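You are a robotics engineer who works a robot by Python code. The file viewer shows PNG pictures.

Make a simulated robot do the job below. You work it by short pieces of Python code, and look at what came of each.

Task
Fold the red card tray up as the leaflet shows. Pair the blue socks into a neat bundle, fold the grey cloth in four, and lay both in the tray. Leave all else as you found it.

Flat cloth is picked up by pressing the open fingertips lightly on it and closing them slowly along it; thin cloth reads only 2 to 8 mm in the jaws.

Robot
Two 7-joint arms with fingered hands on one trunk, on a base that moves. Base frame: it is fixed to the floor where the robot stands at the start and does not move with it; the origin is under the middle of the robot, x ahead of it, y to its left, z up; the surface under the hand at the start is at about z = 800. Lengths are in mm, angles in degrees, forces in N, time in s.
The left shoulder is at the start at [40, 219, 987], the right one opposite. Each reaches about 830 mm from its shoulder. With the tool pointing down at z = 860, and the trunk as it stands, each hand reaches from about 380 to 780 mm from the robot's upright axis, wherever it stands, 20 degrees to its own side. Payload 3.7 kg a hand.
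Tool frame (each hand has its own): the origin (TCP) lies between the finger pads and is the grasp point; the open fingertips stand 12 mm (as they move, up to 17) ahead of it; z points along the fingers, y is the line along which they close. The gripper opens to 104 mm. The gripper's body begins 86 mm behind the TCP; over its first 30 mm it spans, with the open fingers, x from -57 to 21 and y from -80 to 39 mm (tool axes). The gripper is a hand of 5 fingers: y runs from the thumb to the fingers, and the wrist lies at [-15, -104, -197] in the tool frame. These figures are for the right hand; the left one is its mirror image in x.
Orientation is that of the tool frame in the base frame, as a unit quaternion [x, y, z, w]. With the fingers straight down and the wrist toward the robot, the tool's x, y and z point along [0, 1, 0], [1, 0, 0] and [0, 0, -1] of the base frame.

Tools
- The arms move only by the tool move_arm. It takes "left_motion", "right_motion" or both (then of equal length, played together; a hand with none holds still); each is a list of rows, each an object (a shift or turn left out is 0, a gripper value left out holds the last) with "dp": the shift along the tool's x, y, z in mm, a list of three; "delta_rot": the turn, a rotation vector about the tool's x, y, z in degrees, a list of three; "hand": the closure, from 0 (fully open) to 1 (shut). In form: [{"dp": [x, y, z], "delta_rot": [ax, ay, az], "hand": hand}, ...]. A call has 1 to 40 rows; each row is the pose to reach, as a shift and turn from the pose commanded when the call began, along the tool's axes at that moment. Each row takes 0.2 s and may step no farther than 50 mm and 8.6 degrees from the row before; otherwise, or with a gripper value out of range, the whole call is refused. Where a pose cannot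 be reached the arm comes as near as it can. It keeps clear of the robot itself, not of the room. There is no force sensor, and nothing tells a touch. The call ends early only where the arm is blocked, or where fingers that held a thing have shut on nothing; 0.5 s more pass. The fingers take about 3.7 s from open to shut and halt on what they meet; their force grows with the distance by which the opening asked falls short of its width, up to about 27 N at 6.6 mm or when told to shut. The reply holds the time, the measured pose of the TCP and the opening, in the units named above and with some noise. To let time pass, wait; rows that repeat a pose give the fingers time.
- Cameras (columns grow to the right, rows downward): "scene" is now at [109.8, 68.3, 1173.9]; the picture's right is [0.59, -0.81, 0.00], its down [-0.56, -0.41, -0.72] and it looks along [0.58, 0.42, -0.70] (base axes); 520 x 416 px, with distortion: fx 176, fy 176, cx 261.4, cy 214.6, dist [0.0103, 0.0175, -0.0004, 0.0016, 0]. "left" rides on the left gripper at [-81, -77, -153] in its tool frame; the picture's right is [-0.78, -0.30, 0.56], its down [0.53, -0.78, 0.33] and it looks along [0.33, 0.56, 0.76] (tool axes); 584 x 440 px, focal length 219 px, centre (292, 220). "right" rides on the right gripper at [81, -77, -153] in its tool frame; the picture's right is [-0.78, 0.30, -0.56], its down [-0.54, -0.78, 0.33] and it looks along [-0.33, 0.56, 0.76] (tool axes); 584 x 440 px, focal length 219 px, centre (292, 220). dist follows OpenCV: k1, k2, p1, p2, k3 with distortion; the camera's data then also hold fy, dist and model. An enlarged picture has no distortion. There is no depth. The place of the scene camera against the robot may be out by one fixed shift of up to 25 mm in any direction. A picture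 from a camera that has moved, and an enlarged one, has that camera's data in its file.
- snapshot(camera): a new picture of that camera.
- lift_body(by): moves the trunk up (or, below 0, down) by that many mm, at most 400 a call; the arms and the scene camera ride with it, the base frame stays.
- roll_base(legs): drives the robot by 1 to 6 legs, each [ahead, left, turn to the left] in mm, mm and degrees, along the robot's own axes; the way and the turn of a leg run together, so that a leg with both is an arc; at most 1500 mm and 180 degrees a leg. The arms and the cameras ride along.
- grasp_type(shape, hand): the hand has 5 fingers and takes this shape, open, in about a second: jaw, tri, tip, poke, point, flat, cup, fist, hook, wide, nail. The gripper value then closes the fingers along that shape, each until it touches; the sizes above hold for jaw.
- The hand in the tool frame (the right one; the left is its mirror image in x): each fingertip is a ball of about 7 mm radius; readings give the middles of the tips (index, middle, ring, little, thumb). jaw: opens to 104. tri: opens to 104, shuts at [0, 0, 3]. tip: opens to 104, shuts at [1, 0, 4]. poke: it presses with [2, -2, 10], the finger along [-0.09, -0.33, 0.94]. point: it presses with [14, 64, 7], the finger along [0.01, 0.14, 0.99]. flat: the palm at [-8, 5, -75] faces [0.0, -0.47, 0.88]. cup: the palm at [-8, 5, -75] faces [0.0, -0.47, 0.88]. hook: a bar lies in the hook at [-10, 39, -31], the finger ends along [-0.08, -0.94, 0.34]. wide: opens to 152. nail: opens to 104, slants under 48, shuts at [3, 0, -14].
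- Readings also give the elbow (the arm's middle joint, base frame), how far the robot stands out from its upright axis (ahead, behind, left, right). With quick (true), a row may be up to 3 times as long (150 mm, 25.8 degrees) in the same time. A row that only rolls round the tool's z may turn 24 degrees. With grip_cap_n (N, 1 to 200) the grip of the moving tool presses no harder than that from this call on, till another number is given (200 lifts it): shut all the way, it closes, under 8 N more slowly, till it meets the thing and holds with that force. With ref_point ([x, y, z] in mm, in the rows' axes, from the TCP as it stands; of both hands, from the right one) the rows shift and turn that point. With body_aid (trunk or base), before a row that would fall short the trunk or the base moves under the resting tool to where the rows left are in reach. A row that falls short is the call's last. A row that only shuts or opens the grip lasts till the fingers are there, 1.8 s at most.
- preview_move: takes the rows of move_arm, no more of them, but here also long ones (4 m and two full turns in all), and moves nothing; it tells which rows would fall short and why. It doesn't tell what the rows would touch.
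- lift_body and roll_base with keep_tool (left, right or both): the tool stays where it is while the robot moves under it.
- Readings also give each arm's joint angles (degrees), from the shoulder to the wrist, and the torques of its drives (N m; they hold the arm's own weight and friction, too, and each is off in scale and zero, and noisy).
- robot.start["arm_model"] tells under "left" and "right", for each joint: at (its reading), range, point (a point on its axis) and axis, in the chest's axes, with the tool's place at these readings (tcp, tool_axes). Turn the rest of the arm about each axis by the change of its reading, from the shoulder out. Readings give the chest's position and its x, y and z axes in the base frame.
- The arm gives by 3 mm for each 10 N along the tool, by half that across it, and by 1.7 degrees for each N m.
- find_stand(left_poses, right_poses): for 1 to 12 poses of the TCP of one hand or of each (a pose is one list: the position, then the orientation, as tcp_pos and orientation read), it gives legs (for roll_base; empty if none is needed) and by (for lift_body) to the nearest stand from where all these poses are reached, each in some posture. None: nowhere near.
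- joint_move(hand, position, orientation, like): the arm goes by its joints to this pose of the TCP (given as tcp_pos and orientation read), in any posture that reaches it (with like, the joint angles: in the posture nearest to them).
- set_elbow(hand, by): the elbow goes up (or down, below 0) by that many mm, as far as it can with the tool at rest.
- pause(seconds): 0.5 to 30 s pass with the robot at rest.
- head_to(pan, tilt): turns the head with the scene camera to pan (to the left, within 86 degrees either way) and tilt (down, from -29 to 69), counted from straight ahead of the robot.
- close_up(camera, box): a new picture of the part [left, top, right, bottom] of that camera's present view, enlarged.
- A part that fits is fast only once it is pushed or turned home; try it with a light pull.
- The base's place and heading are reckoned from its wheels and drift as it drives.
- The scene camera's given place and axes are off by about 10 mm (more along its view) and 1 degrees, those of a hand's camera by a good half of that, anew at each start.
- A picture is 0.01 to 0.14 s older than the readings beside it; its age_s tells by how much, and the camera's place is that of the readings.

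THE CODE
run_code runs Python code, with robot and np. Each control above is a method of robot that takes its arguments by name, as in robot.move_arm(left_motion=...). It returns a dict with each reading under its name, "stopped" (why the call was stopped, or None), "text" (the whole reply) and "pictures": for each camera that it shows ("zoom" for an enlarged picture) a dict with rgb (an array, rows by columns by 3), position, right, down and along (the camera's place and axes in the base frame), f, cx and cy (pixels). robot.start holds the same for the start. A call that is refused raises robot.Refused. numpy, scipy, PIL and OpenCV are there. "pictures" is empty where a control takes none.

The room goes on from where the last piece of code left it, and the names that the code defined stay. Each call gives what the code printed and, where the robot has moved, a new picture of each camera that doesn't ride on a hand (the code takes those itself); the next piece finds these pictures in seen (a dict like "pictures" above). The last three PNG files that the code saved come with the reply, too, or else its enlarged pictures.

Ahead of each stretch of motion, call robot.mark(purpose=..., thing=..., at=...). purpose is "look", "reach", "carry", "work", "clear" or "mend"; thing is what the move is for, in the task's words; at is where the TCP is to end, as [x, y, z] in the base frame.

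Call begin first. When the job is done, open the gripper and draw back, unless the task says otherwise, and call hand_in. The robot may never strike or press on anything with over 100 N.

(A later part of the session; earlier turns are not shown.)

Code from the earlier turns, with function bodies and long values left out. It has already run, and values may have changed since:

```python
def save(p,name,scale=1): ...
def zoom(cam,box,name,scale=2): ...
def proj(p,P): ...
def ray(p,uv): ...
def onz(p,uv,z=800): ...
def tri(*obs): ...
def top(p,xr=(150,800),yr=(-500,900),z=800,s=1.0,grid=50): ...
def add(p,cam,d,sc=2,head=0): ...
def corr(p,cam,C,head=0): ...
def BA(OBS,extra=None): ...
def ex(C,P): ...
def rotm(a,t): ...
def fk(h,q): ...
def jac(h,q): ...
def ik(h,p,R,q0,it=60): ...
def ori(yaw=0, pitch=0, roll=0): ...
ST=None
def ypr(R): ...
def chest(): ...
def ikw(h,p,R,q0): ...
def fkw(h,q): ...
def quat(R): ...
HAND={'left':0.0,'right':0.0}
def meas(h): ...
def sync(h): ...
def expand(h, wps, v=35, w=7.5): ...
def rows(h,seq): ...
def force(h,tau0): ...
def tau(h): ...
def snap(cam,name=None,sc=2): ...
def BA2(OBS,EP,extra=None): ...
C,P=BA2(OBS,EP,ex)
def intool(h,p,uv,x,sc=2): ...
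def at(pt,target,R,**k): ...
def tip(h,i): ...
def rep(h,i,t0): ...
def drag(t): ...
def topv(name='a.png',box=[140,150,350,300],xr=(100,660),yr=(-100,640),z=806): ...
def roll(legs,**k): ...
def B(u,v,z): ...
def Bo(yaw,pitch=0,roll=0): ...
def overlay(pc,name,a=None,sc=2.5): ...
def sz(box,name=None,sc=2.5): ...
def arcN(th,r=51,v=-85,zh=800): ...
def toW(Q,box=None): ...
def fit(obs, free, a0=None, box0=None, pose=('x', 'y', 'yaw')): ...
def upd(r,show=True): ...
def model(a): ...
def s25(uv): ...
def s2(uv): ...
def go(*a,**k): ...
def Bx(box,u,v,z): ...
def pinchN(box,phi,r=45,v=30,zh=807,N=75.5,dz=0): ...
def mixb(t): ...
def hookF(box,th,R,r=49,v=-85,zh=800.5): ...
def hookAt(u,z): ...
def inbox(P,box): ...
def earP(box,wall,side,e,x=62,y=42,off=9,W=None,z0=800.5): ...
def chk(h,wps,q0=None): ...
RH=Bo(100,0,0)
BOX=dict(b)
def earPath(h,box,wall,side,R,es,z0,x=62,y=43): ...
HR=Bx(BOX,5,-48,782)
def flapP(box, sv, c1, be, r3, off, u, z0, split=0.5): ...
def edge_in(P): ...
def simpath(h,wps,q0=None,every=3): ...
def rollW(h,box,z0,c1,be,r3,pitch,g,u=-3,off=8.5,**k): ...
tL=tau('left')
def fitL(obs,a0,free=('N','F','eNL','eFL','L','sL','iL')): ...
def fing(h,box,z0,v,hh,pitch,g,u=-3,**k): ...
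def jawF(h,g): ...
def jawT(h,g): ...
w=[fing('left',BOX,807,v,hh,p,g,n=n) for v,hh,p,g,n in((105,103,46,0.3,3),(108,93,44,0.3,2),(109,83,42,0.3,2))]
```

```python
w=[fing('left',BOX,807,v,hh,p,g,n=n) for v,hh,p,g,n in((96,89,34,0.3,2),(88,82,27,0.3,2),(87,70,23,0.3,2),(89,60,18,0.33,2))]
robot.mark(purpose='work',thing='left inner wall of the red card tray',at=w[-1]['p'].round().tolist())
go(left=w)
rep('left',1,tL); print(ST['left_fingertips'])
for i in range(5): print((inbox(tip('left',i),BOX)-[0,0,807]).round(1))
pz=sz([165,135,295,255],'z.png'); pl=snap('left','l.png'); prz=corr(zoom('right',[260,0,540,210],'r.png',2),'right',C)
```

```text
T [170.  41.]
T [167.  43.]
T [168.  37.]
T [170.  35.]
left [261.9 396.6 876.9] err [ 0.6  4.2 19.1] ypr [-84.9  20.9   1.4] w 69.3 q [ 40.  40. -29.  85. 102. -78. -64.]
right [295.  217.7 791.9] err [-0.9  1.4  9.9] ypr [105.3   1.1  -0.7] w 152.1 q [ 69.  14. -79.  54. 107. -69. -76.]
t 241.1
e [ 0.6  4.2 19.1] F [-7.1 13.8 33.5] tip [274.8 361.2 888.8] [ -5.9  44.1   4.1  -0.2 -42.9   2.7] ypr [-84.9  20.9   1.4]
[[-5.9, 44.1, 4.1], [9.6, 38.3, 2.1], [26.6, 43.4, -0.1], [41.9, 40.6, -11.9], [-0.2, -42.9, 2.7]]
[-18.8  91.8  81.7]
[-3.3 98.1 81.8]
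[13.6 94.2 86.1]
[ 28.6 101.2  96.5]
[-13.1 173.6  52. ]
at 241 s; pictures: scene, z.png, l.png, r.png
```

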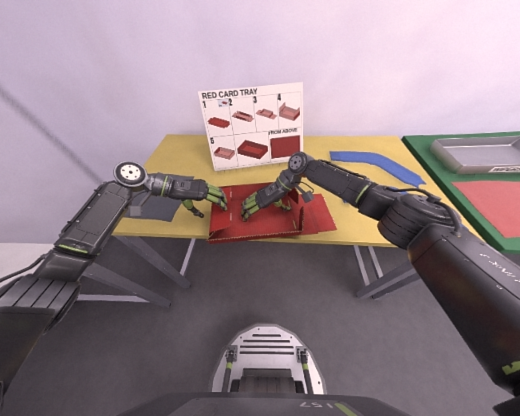

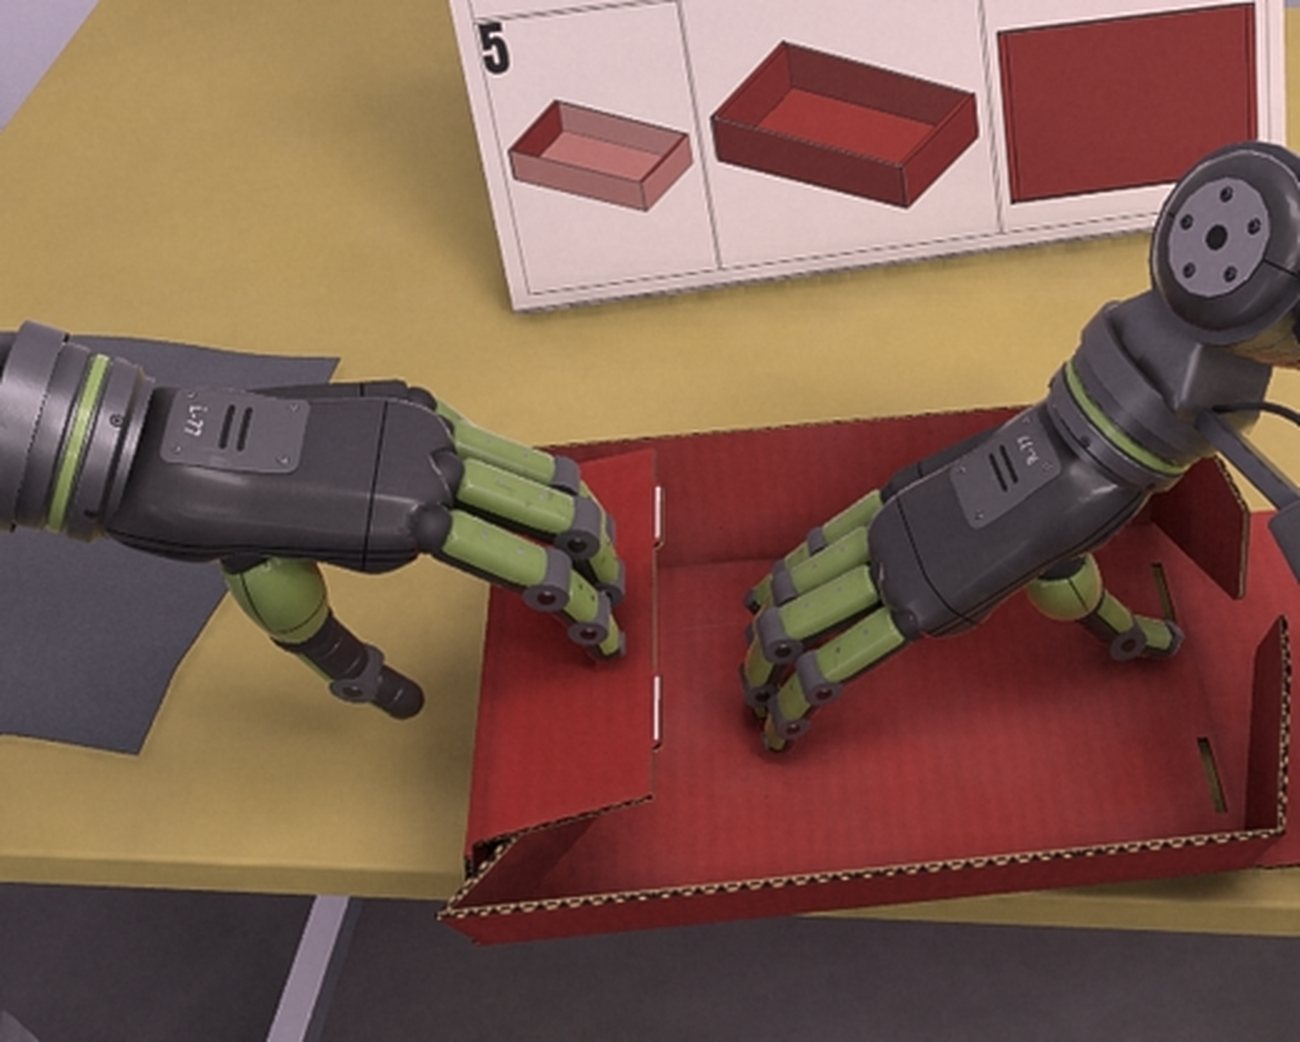

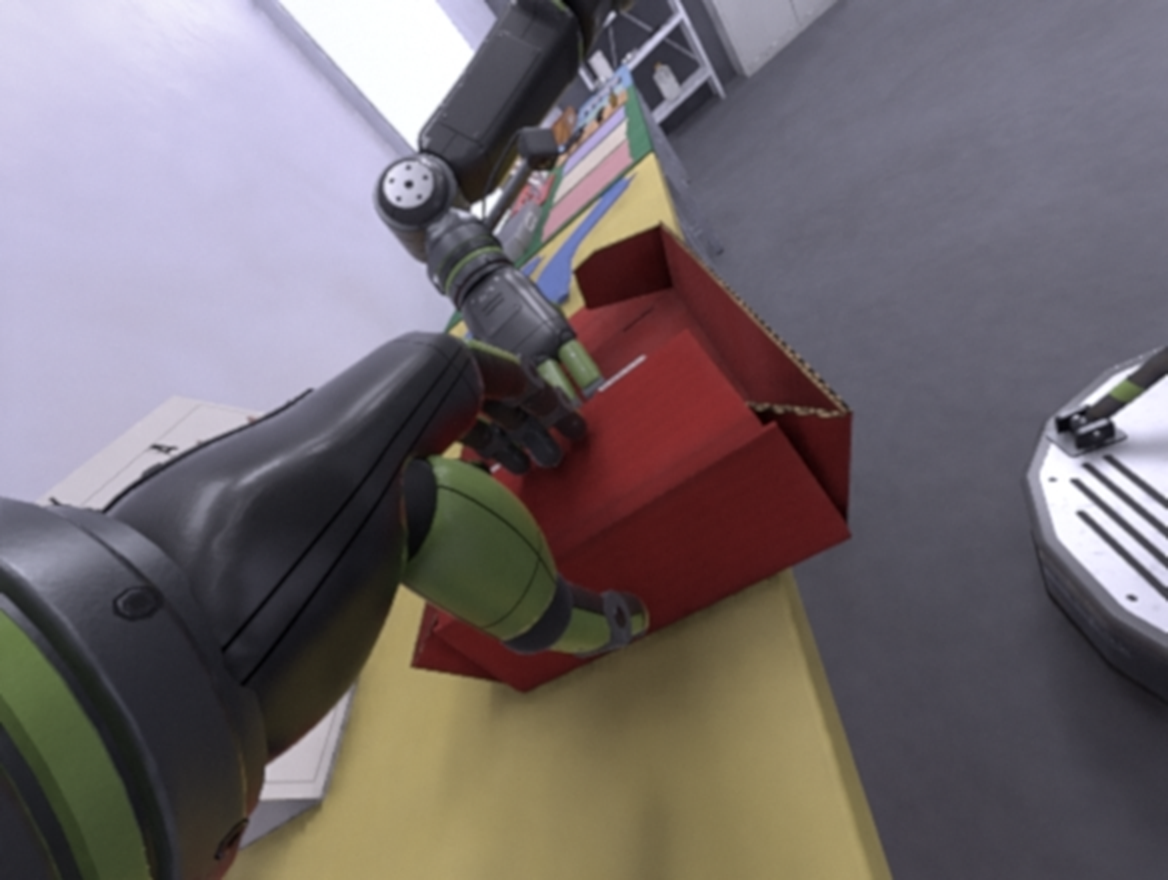

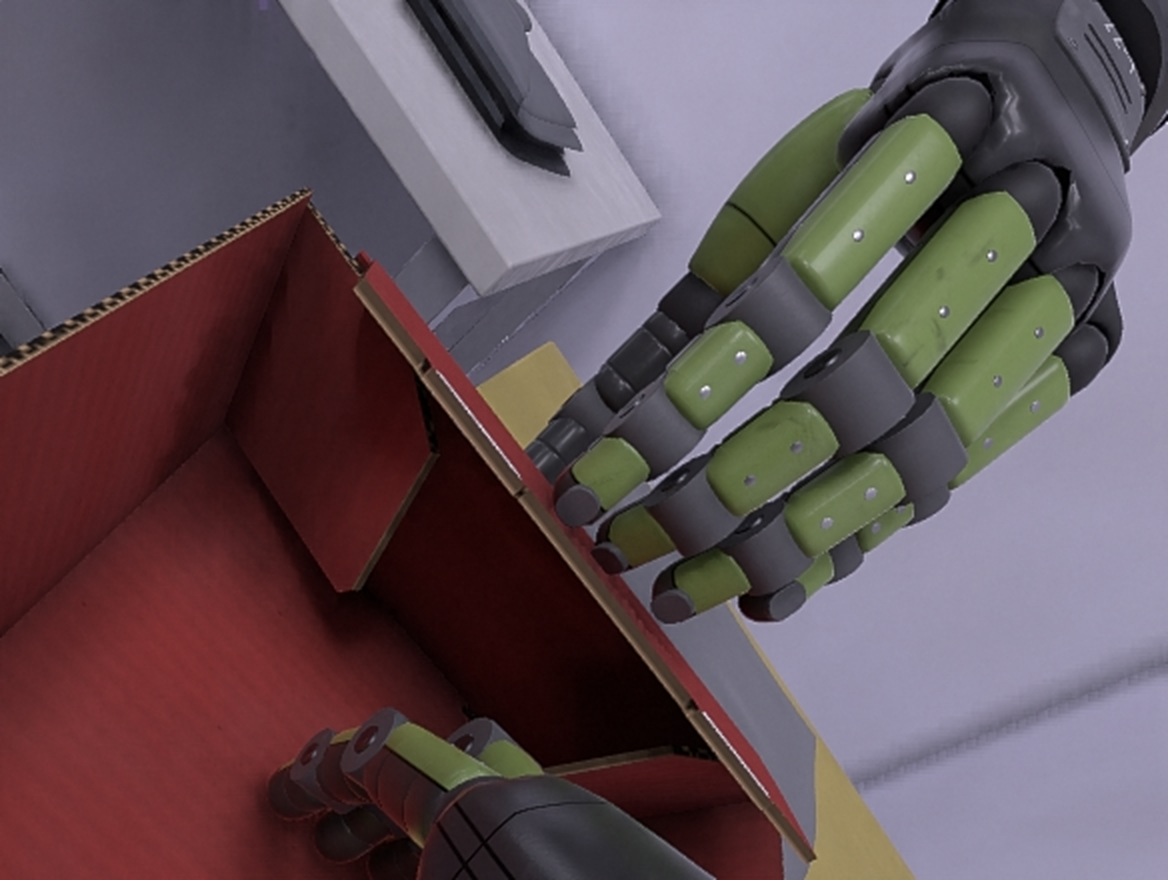

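```python
pR,RR=meas('right')
def onplane(pc,uv,P0,n):
    o,d=ray(pc,uv); return o+d*((P0-o)@n)/(d@n)
off=np.array([0,0,3.5])
for nm,uv,x in (('iMCP',(905,625),14),('iPIP',(822,693),15),('iDIP',(790,730),14),('itip',(772,745),7),('mPIP',(782,650),-2),('mDIP',(760,697),-3),('mMCP',(880,585),-8)):
    P=onplane(pz,np.array(uv)/2.5,pR+off+RR[:,0]*x,RR[:,0]); print(nm,(RR.T@(P-off-pR)).round(0))
w=[fing('left',BOX,807,v,hh,p,g,n=n) for v,hh,p,g,n in((100,88,22,0.3,1),(122,104,26,0.25,1),(155,112,31,0.2,1),(190,110,35,0.15,1),(222,104,38,0.1,1))]
robot.mark(purpose='mend',thing='left inner wall of the red card tray',at=w[-1]['p'].round().tolist())
go(left=w)
pz=sz([145,135,275,255],'z.png'); prz=corr(zoom('right',[260,0,540,210],'r.png',2),'right',C)
```

```text
iMCP [ 14.  27. -77.]
iPIP [ 15.  61. -48.]
iDIP [ 14.  75. -28.]
itip [  7.  82. -11.]
mPIP [ -2.  73. -58.]
mDIP [ -3.  83. -31.]
mMCP [ -8.  31. -77.]
T [182.  56.]
T [206.  65.]
T [240.  63.]
T [275.  52.]
T [308.  39.]
left [248.8 528.5 880.5] err [-0.3  0.1 -0.5] ypr [-84.7  38.1  -0.1] w 95.4 q [ 36.  46. -16.  61. 121. -96. -87.]
right [296.2 218.3 791.8] err [0.3 2.  9.8] ypr [105.3   1.1  -0.3] w 152.1 q [ 69.  14. -79.  54. 107. -69. -75.]
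t 243.0
at 243 s; pictures: scene, z.png, r.png
```

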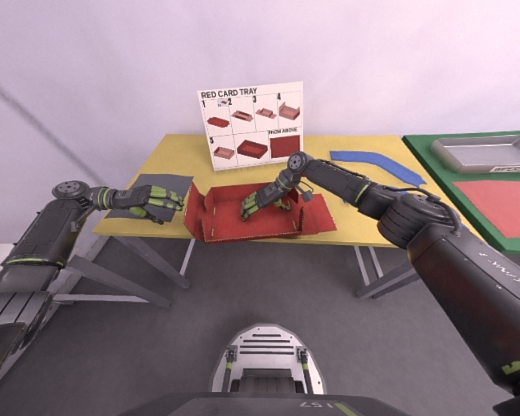

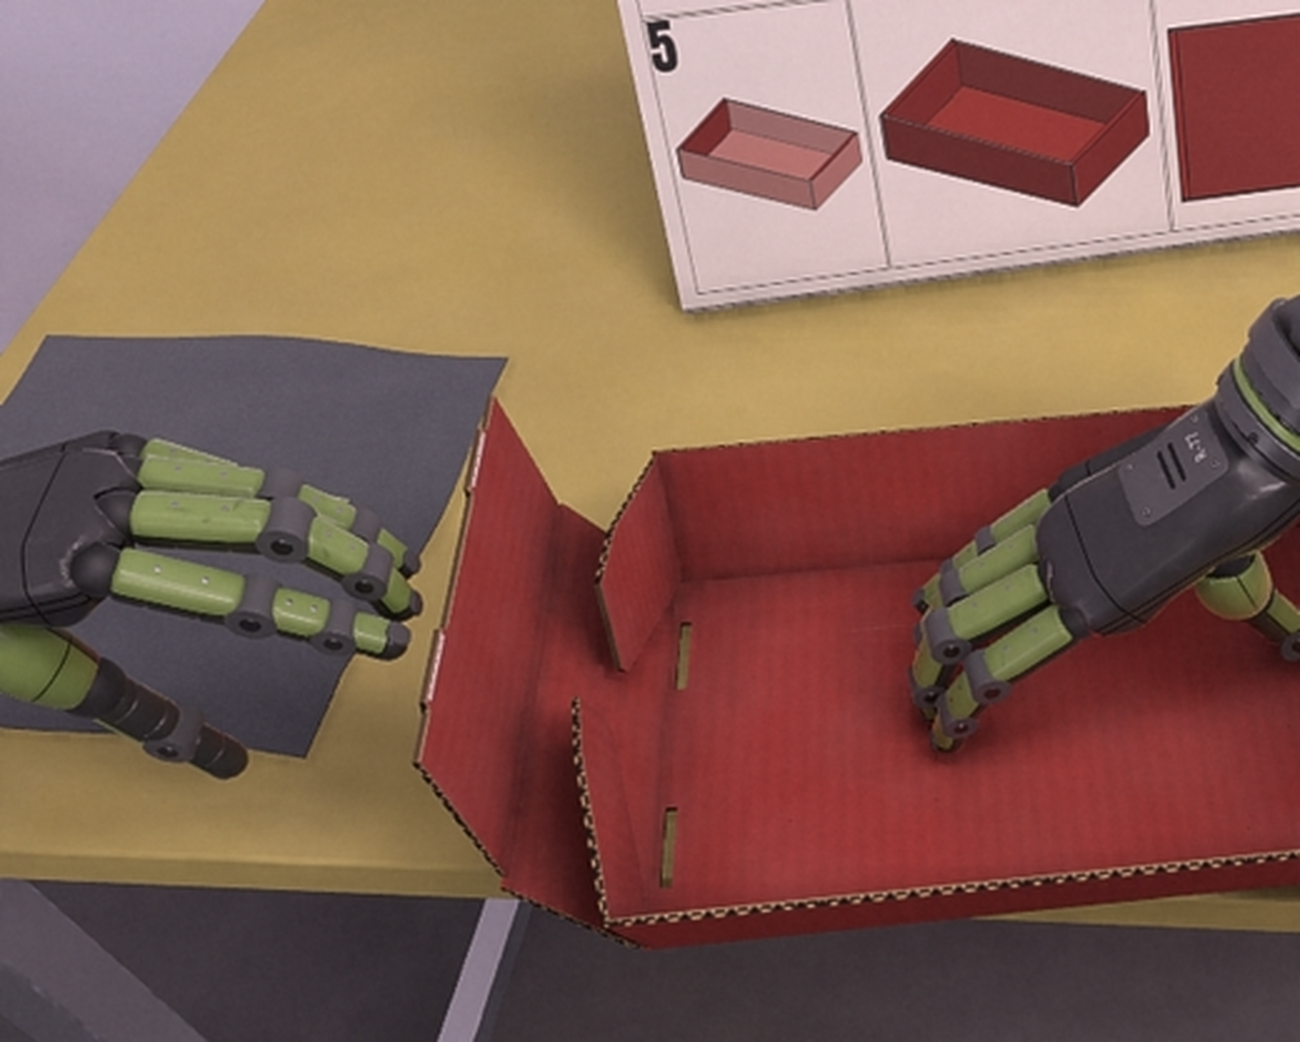

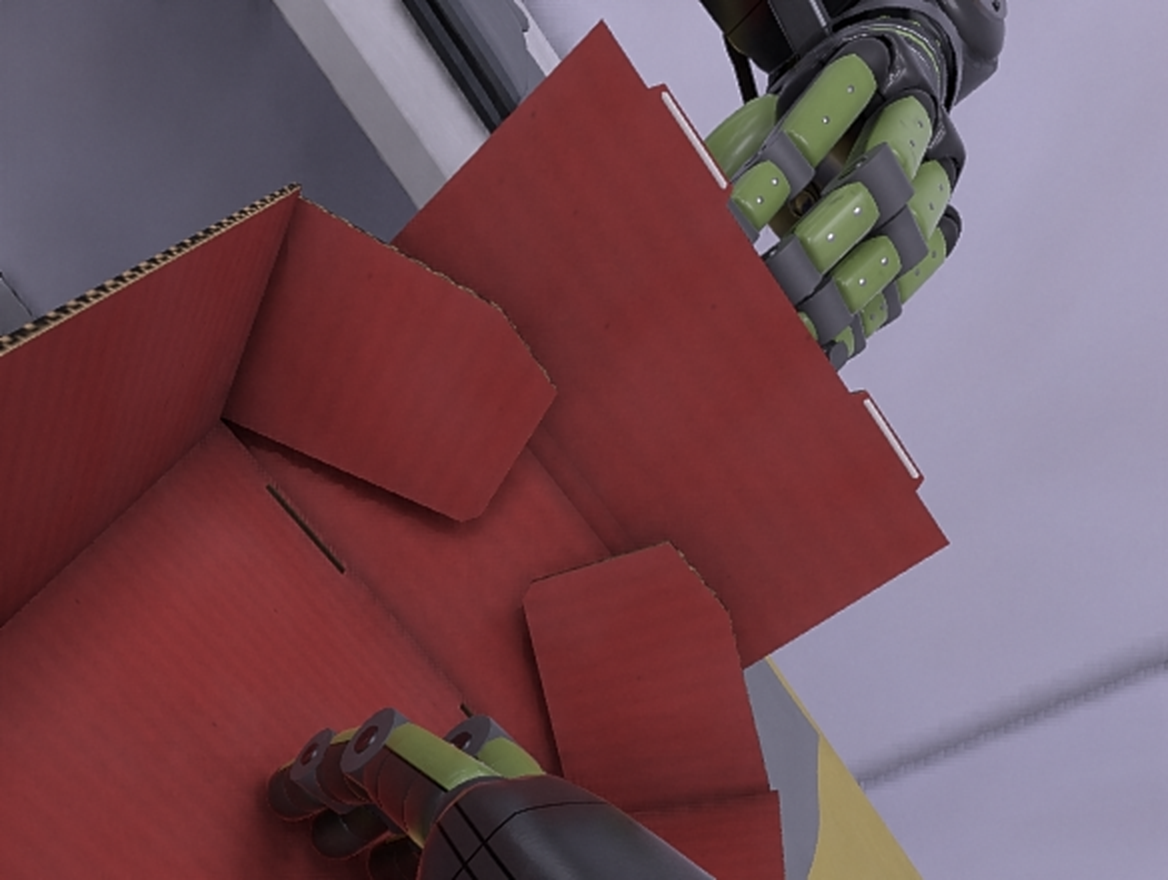

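```python
RS=Bo(90,0,0)
robot.mark(purpose='mend',thing='floor of the red card tray',at=Bx(BOX,-12,60,799).round().tolist())
go(right=[dict(p=HR+[0,0,30],R=RH,n=1),dict(p=Bx(BOX,-5,0,836),R=Bo(95,0,0)),dict(p=Bx(BOX,-12,32,838),R=RS)])
upd(robot.grasp_type(shape='poke',hand='right'),False); HAND['right']=0; sync('right')
tR=tau('right')
HS=Bx(BOX,-12,60,799)
go(right=[dict(p=HS+[0,0,17],R=RS,n=2),dict(p=HS,R=RS,n=2)])
rep('right',0,tR); print(ST['right_fingertips'])
pz=sz([165,135,295,255],'z.png'); pr=snap('right','r.png'); pl=snap('left','l.png')
```

```text
left [250.  528.3 879.8] err [ 0.9 -0.1 -1.2] ypr [-84.6  38.   -0.2] w 95.4 q [ 35.  46. -16.  62. 121. -96. -87.]
right [272.3 294.4 839.2] err [ 0.3 -0.2  1.2] ypr [95.2 -0.2  0.2] w 151.8 q [ 74.  11. -83.  67. 101. -61. -48.]
t 244.4
left [248.8 528.7 880.1] err [-0.3  0.3 -0.9] ypr [-84.7  37.9  -0.2] w 95.4 q [ 35.  46. -16.  61. 121. -96. -87.]
right [269.5 326.8 809.5] err [-0.   4.3 10.5] ypr [94.7  0.6 -0.3] w 0.0 q [ 71.   6. -83.  62.  98. -58. -49.]
t 247.3
e [-0.   4.3 10.5] F [ 0.8  1.9 19.5] tip [267.5 322.3 807.4] [  2.4  -4.3   2.    6.3  -3.8 -40.5] ypr [94.7  0.6 -0.3]
[[2.4, -4.3, 2.0], [-9.4, -3.9, -46.6], [-25.2, -6.9, -54.7], [-36.9, -7.9, -62.2], [6.3, -3.8, -40.5]]
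at 247 s; pictures: scene, z.png, r.png, l.png
```

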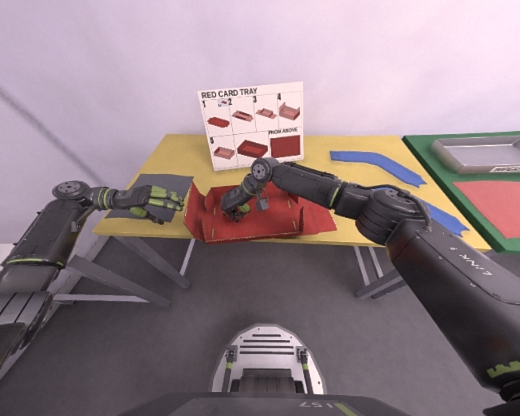

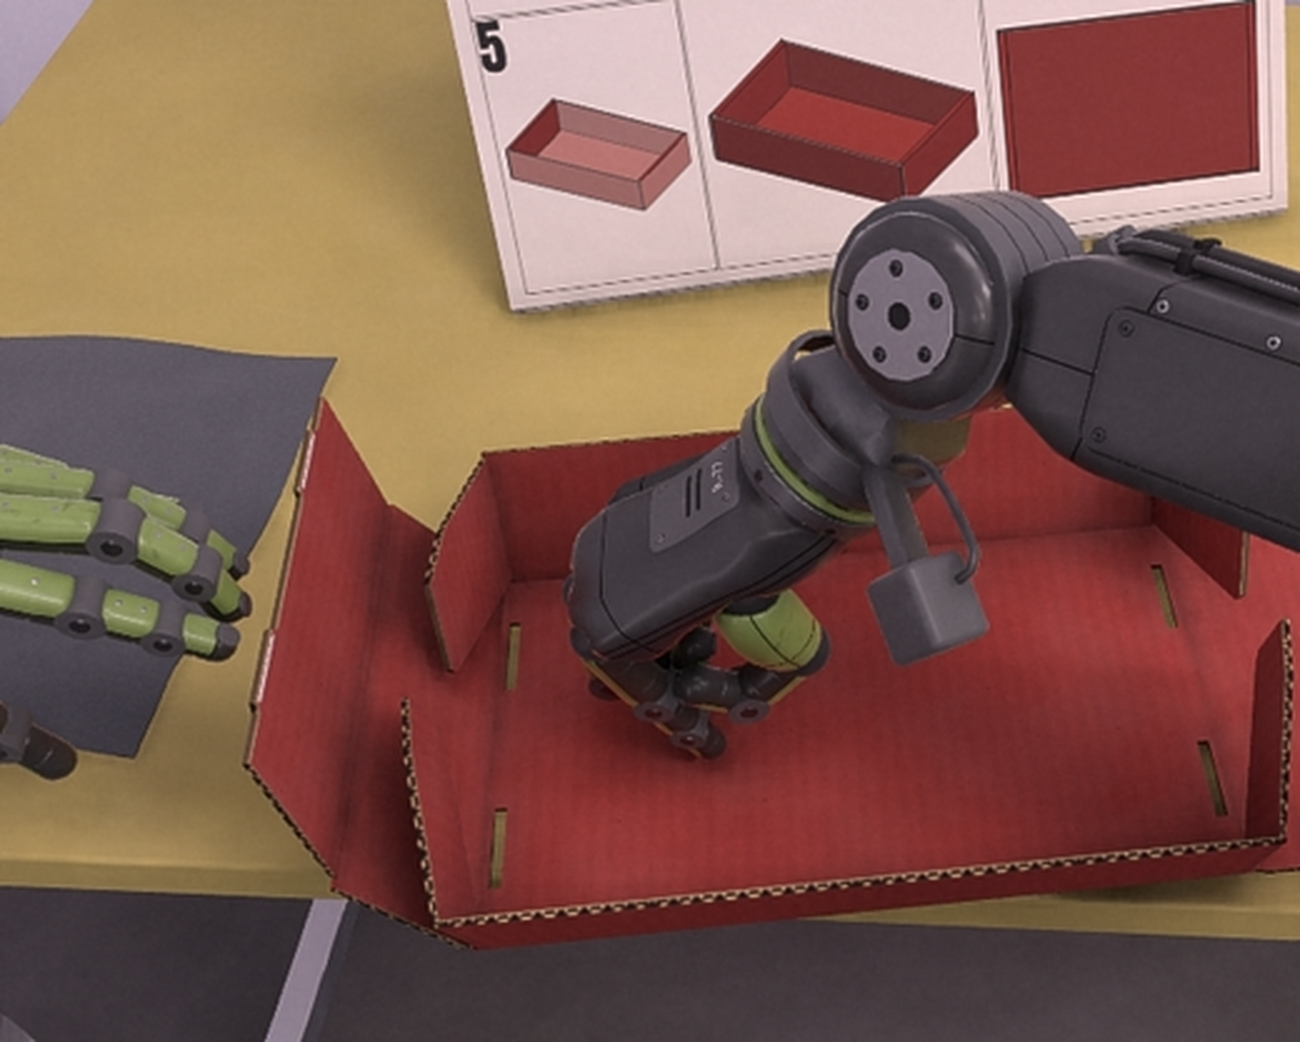

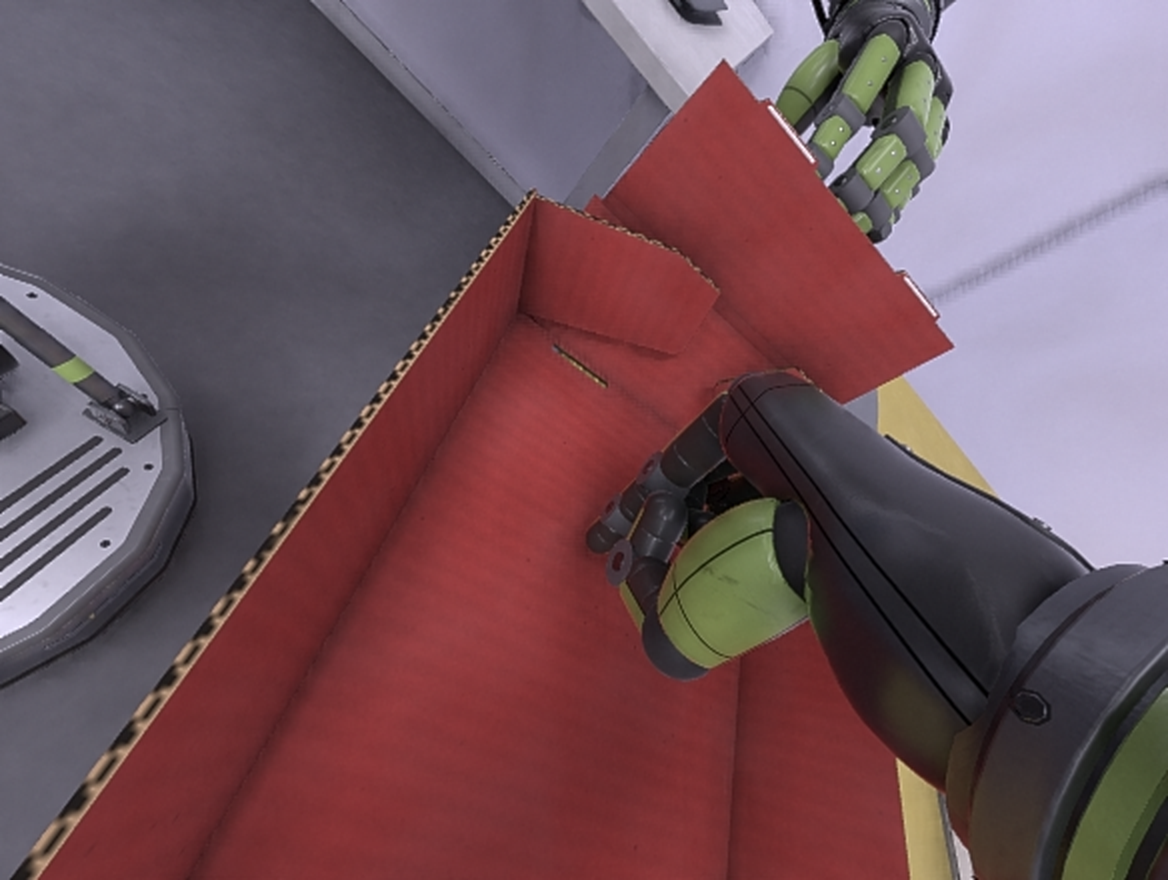

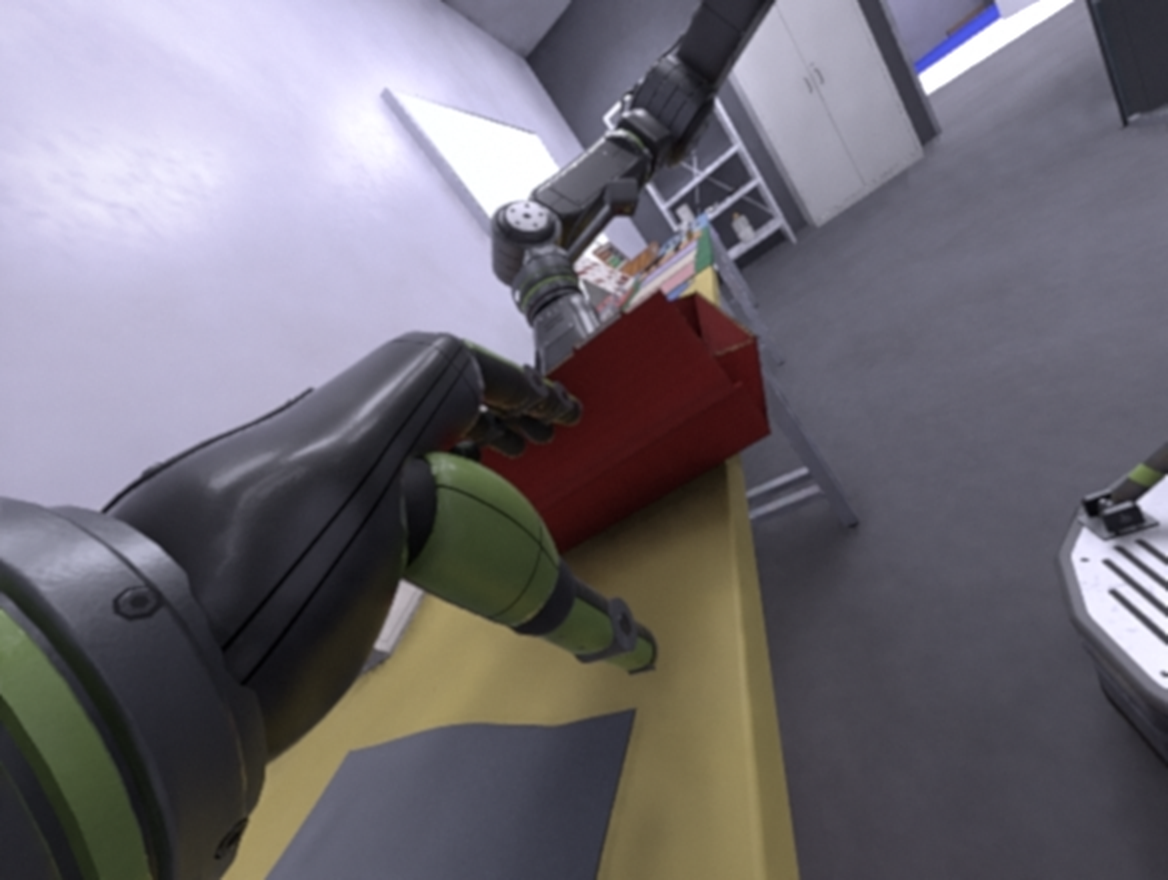

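```python
PKc=np.array([2.4,-3,2.5]); tipc=HS+RS@PKc
def stopW(p,**k): return at(PKc,tipc+Bx(BOX,0,-0.12*p,0)-Bx(BOX,0,0,0),Bo(90,p,0),**k)
w=[rollW('left',BOX,807,*a_,u=12) for a_ in((55,36,45,38,0.15),(68,40,45,37,0.2),(80,45,45,35,0.25),(89,51,45,33,0.3),(95,57,45,31,0.3),(98,62,44,30,0.3))]
wr=[stopW(25,n=4)]
r=go(left=w+[fing('left',BOX,807,123,80,28,0.3,u=12,n=4)],right=wr+[stopW(25,n=3),stopW(0,n=4)],preview=True)
robot.mark(purpose='work',thing='left inner wall of the red card tray',at=w[-1]['p'].round().tolist())
go(left=w,right=wr)
rep('left',1,tL); rep('right',0,tR)
for i in range(5): print((inbox(tip('left',i),BOX)-[0,0,807]).round(1))
pz=sz([165,135,295,255],'z.png'); pl=snap('left','l.png'); pr=snap('right','r.png')
```

```text
(55, 36) F [195. 104.] T [277.  41.] thumb gap 72.9
(68, 40) F [167. 111.] T [246.  53.] thumb gap 61.8
(80, 45) F [139. 111.] T [216.  59.] thumb gap 47.9
(89, 51) F [118. 105.] T [192.  59.] thumb gap 34.2
(95, 57) F [103.  98.] T [179.  54.] thumb gap 27.0
(98, 62) F [97. 91.] T [174.  49.] thumb gap 23.2
T [201.  40.]
every row is in reach
left fingertips at the last pose, as now bent (base frame): [[272.0, 377.0, 892.0], [289.0, 379.0, 892.0], [304.0, 381.0, 895.0], [318.0, 393.0, 908.0], [269.0, 474.0, 842.0]]
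right fingertips at the last pose, as now bent (base frame): [[267.0, 318.0, 797.0], [279.0, 319.0, 846.0], [295.0, 317.0, 854.0], [307.0, 317.0, 861.0], [264.0, 318.0, 840.0]]
left [275.7 400.4 881.6] err [0.1 0.4 1.6] ypr [-84.9  30.3   0.2] w 74.4 q [ 39.  38. -25.  77. 110. -80. -72.]
right [269.5 317.2 807. ] err [-0.4 -1.   7. ] ypr [95.1 25.7 -0.2] w 0.0 q [ 56.  12. -66.  61. 114. -55. -75.]
t 249.0
e [0.1 0.4 1.6] F [-1.5  5.9  4.2] tip [289.5 365.3 899.8] [ -6.   47.7   3.1  -0.7 -44.7   2.1] ypr [-84.9  30.3   0.2]
e [-0.4 -1.   7. ] F [-1.9 -5.8 13.9] tip [267.6 320.2 803.9] [  1.6   1.5   4.1   6.   -2.7 -40.1] ypr [95.1 25.7 -0.2]
[-4.9 94.3 96. ]
[ 11.7 100.9  92.8]
[28.1 99.7 97.8]
[ 44.6 104.5 109.6]
[  0.4 174.6  50.2]
at 249 s; pictures: scene, z.png, l.png, r.png
```

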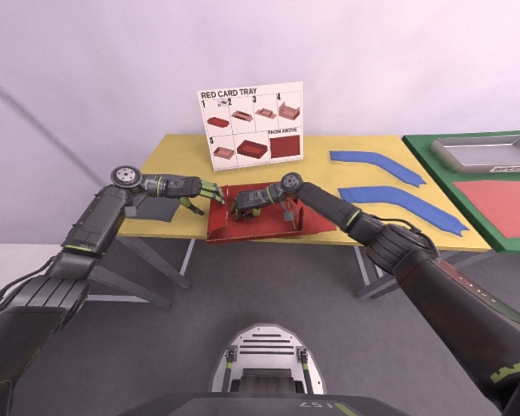

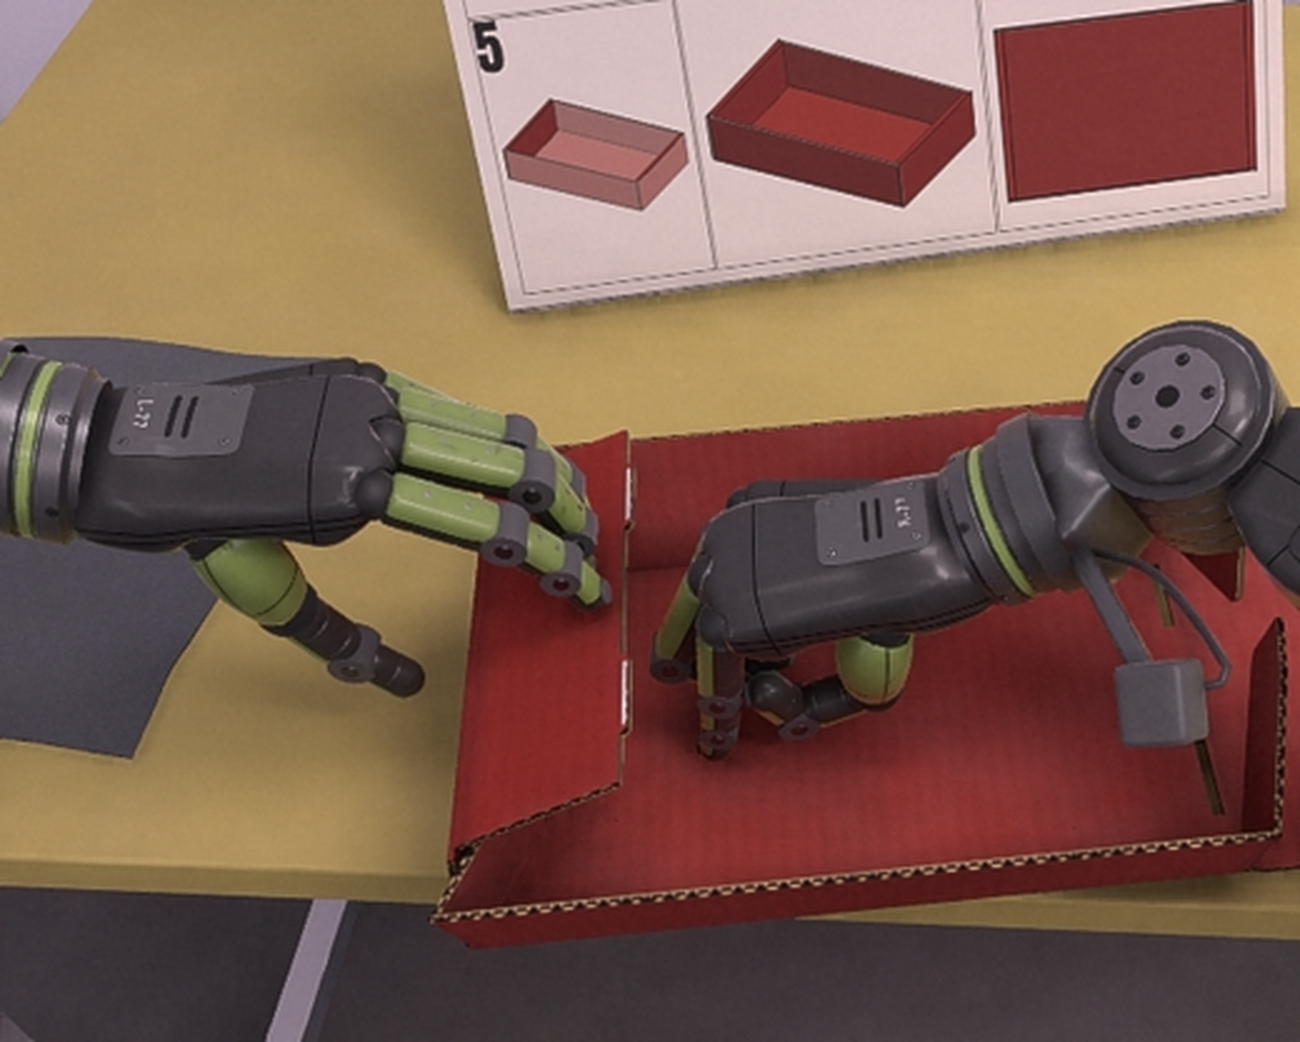

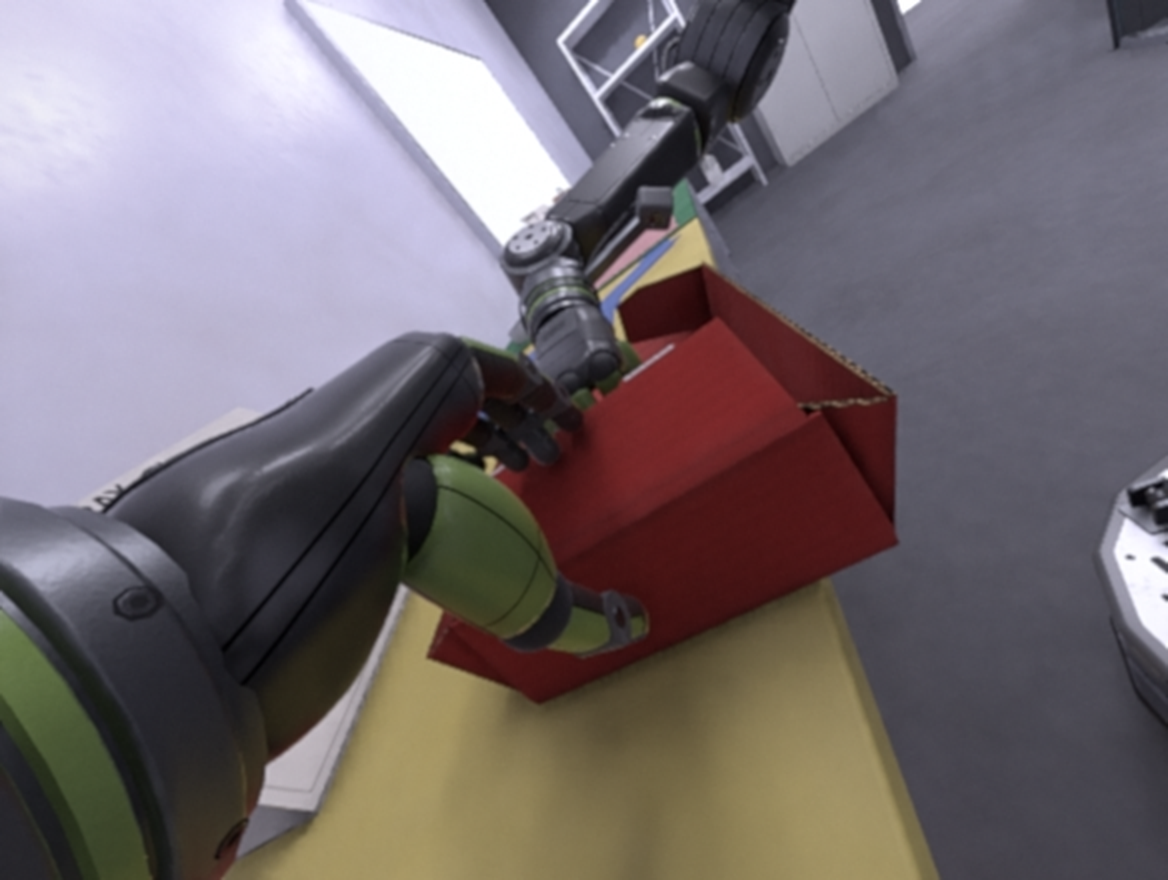

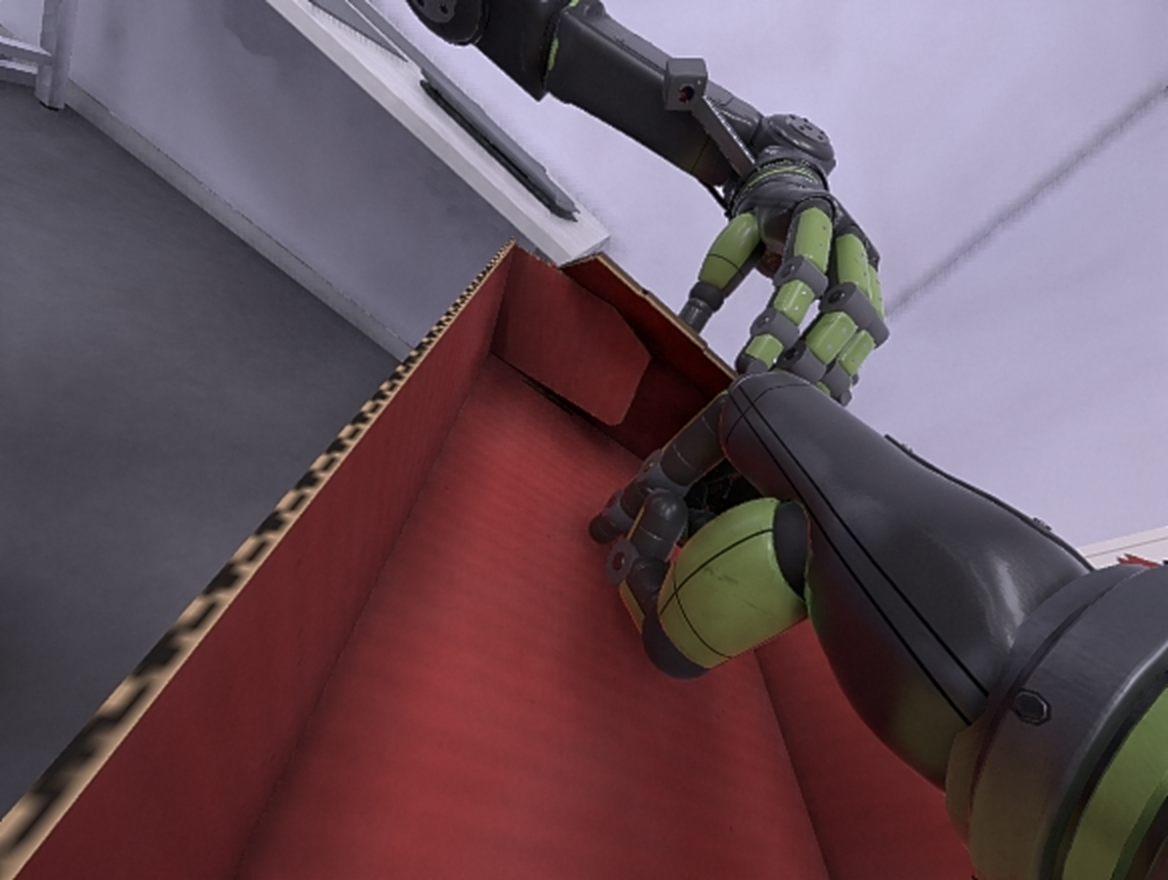

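```python
w=[fing('left',BOX,807,v,hh,p,g,u=12,n=n) for v,hh,p,g,n in((98,88,30,0.3,2),(110,85,29,0.3,2),(121,78,28,0.3,2))]
wr=[stopW(15,n=2),stopW(7.5,n=2),stopW(0,n=2)]
robot.mark(purpose='work',thing='left inner wall of the red card tray',at=w[-1]['p'].round().tolist())
go(left=w,right=wr)
rep('left',1,tL); rep('right',0,tR)
for i in range(5): print((inbox(tip('left',i),BOX)-[0,0,807]).round(1))
pz=sz([165,135,295,255],'z.png'); pl=snap('left','l.png'); pr=snap('right','r.png')
```

```text
T [175.  45.]
T [188.  44.]
T [199.  38.]
left [273.5 424.6 873.5] err [ 0.1 -0.1  5.5] ypr [-84.9  29.    0.6] w 76.8 q [ 38.  40. -24.  75. 110. -82. -74.]
right [269.9 324.2 809.8] err [ 0.4  1.7 10.8] ypr [94.7  1.4 -0.5] w 0.0 q [ 71.   6. -82.  62.  99. -57. -50.]
t 250.7
e [ 0.1 -0.1  5.5] F [-1.4  5.3 10.5] tip [288.1 384.2 892.2] [ -6.2  43.1   3.7  -0.7 -44.7   2.1] ypr [-84.9  29.    0.6]
e [ 0.4  1.7 10.8] F [-1.6 -5.8 20.3] tip [266.8 322.9 807.3] [  3.2  -1.1   2.4   6.9  -3.9 -40.6] ypr [94.7  1.4 -0.5]
[ -5.1 121.8  84.1]
[ 12.  119.8  85.2]
[ 28.  123.6  89. ]
[ 44.5 128.2 101. ]
[  0.4 199.4  43. ]
at 251 s; pictures: scene, z.png, l.png, r.png
```

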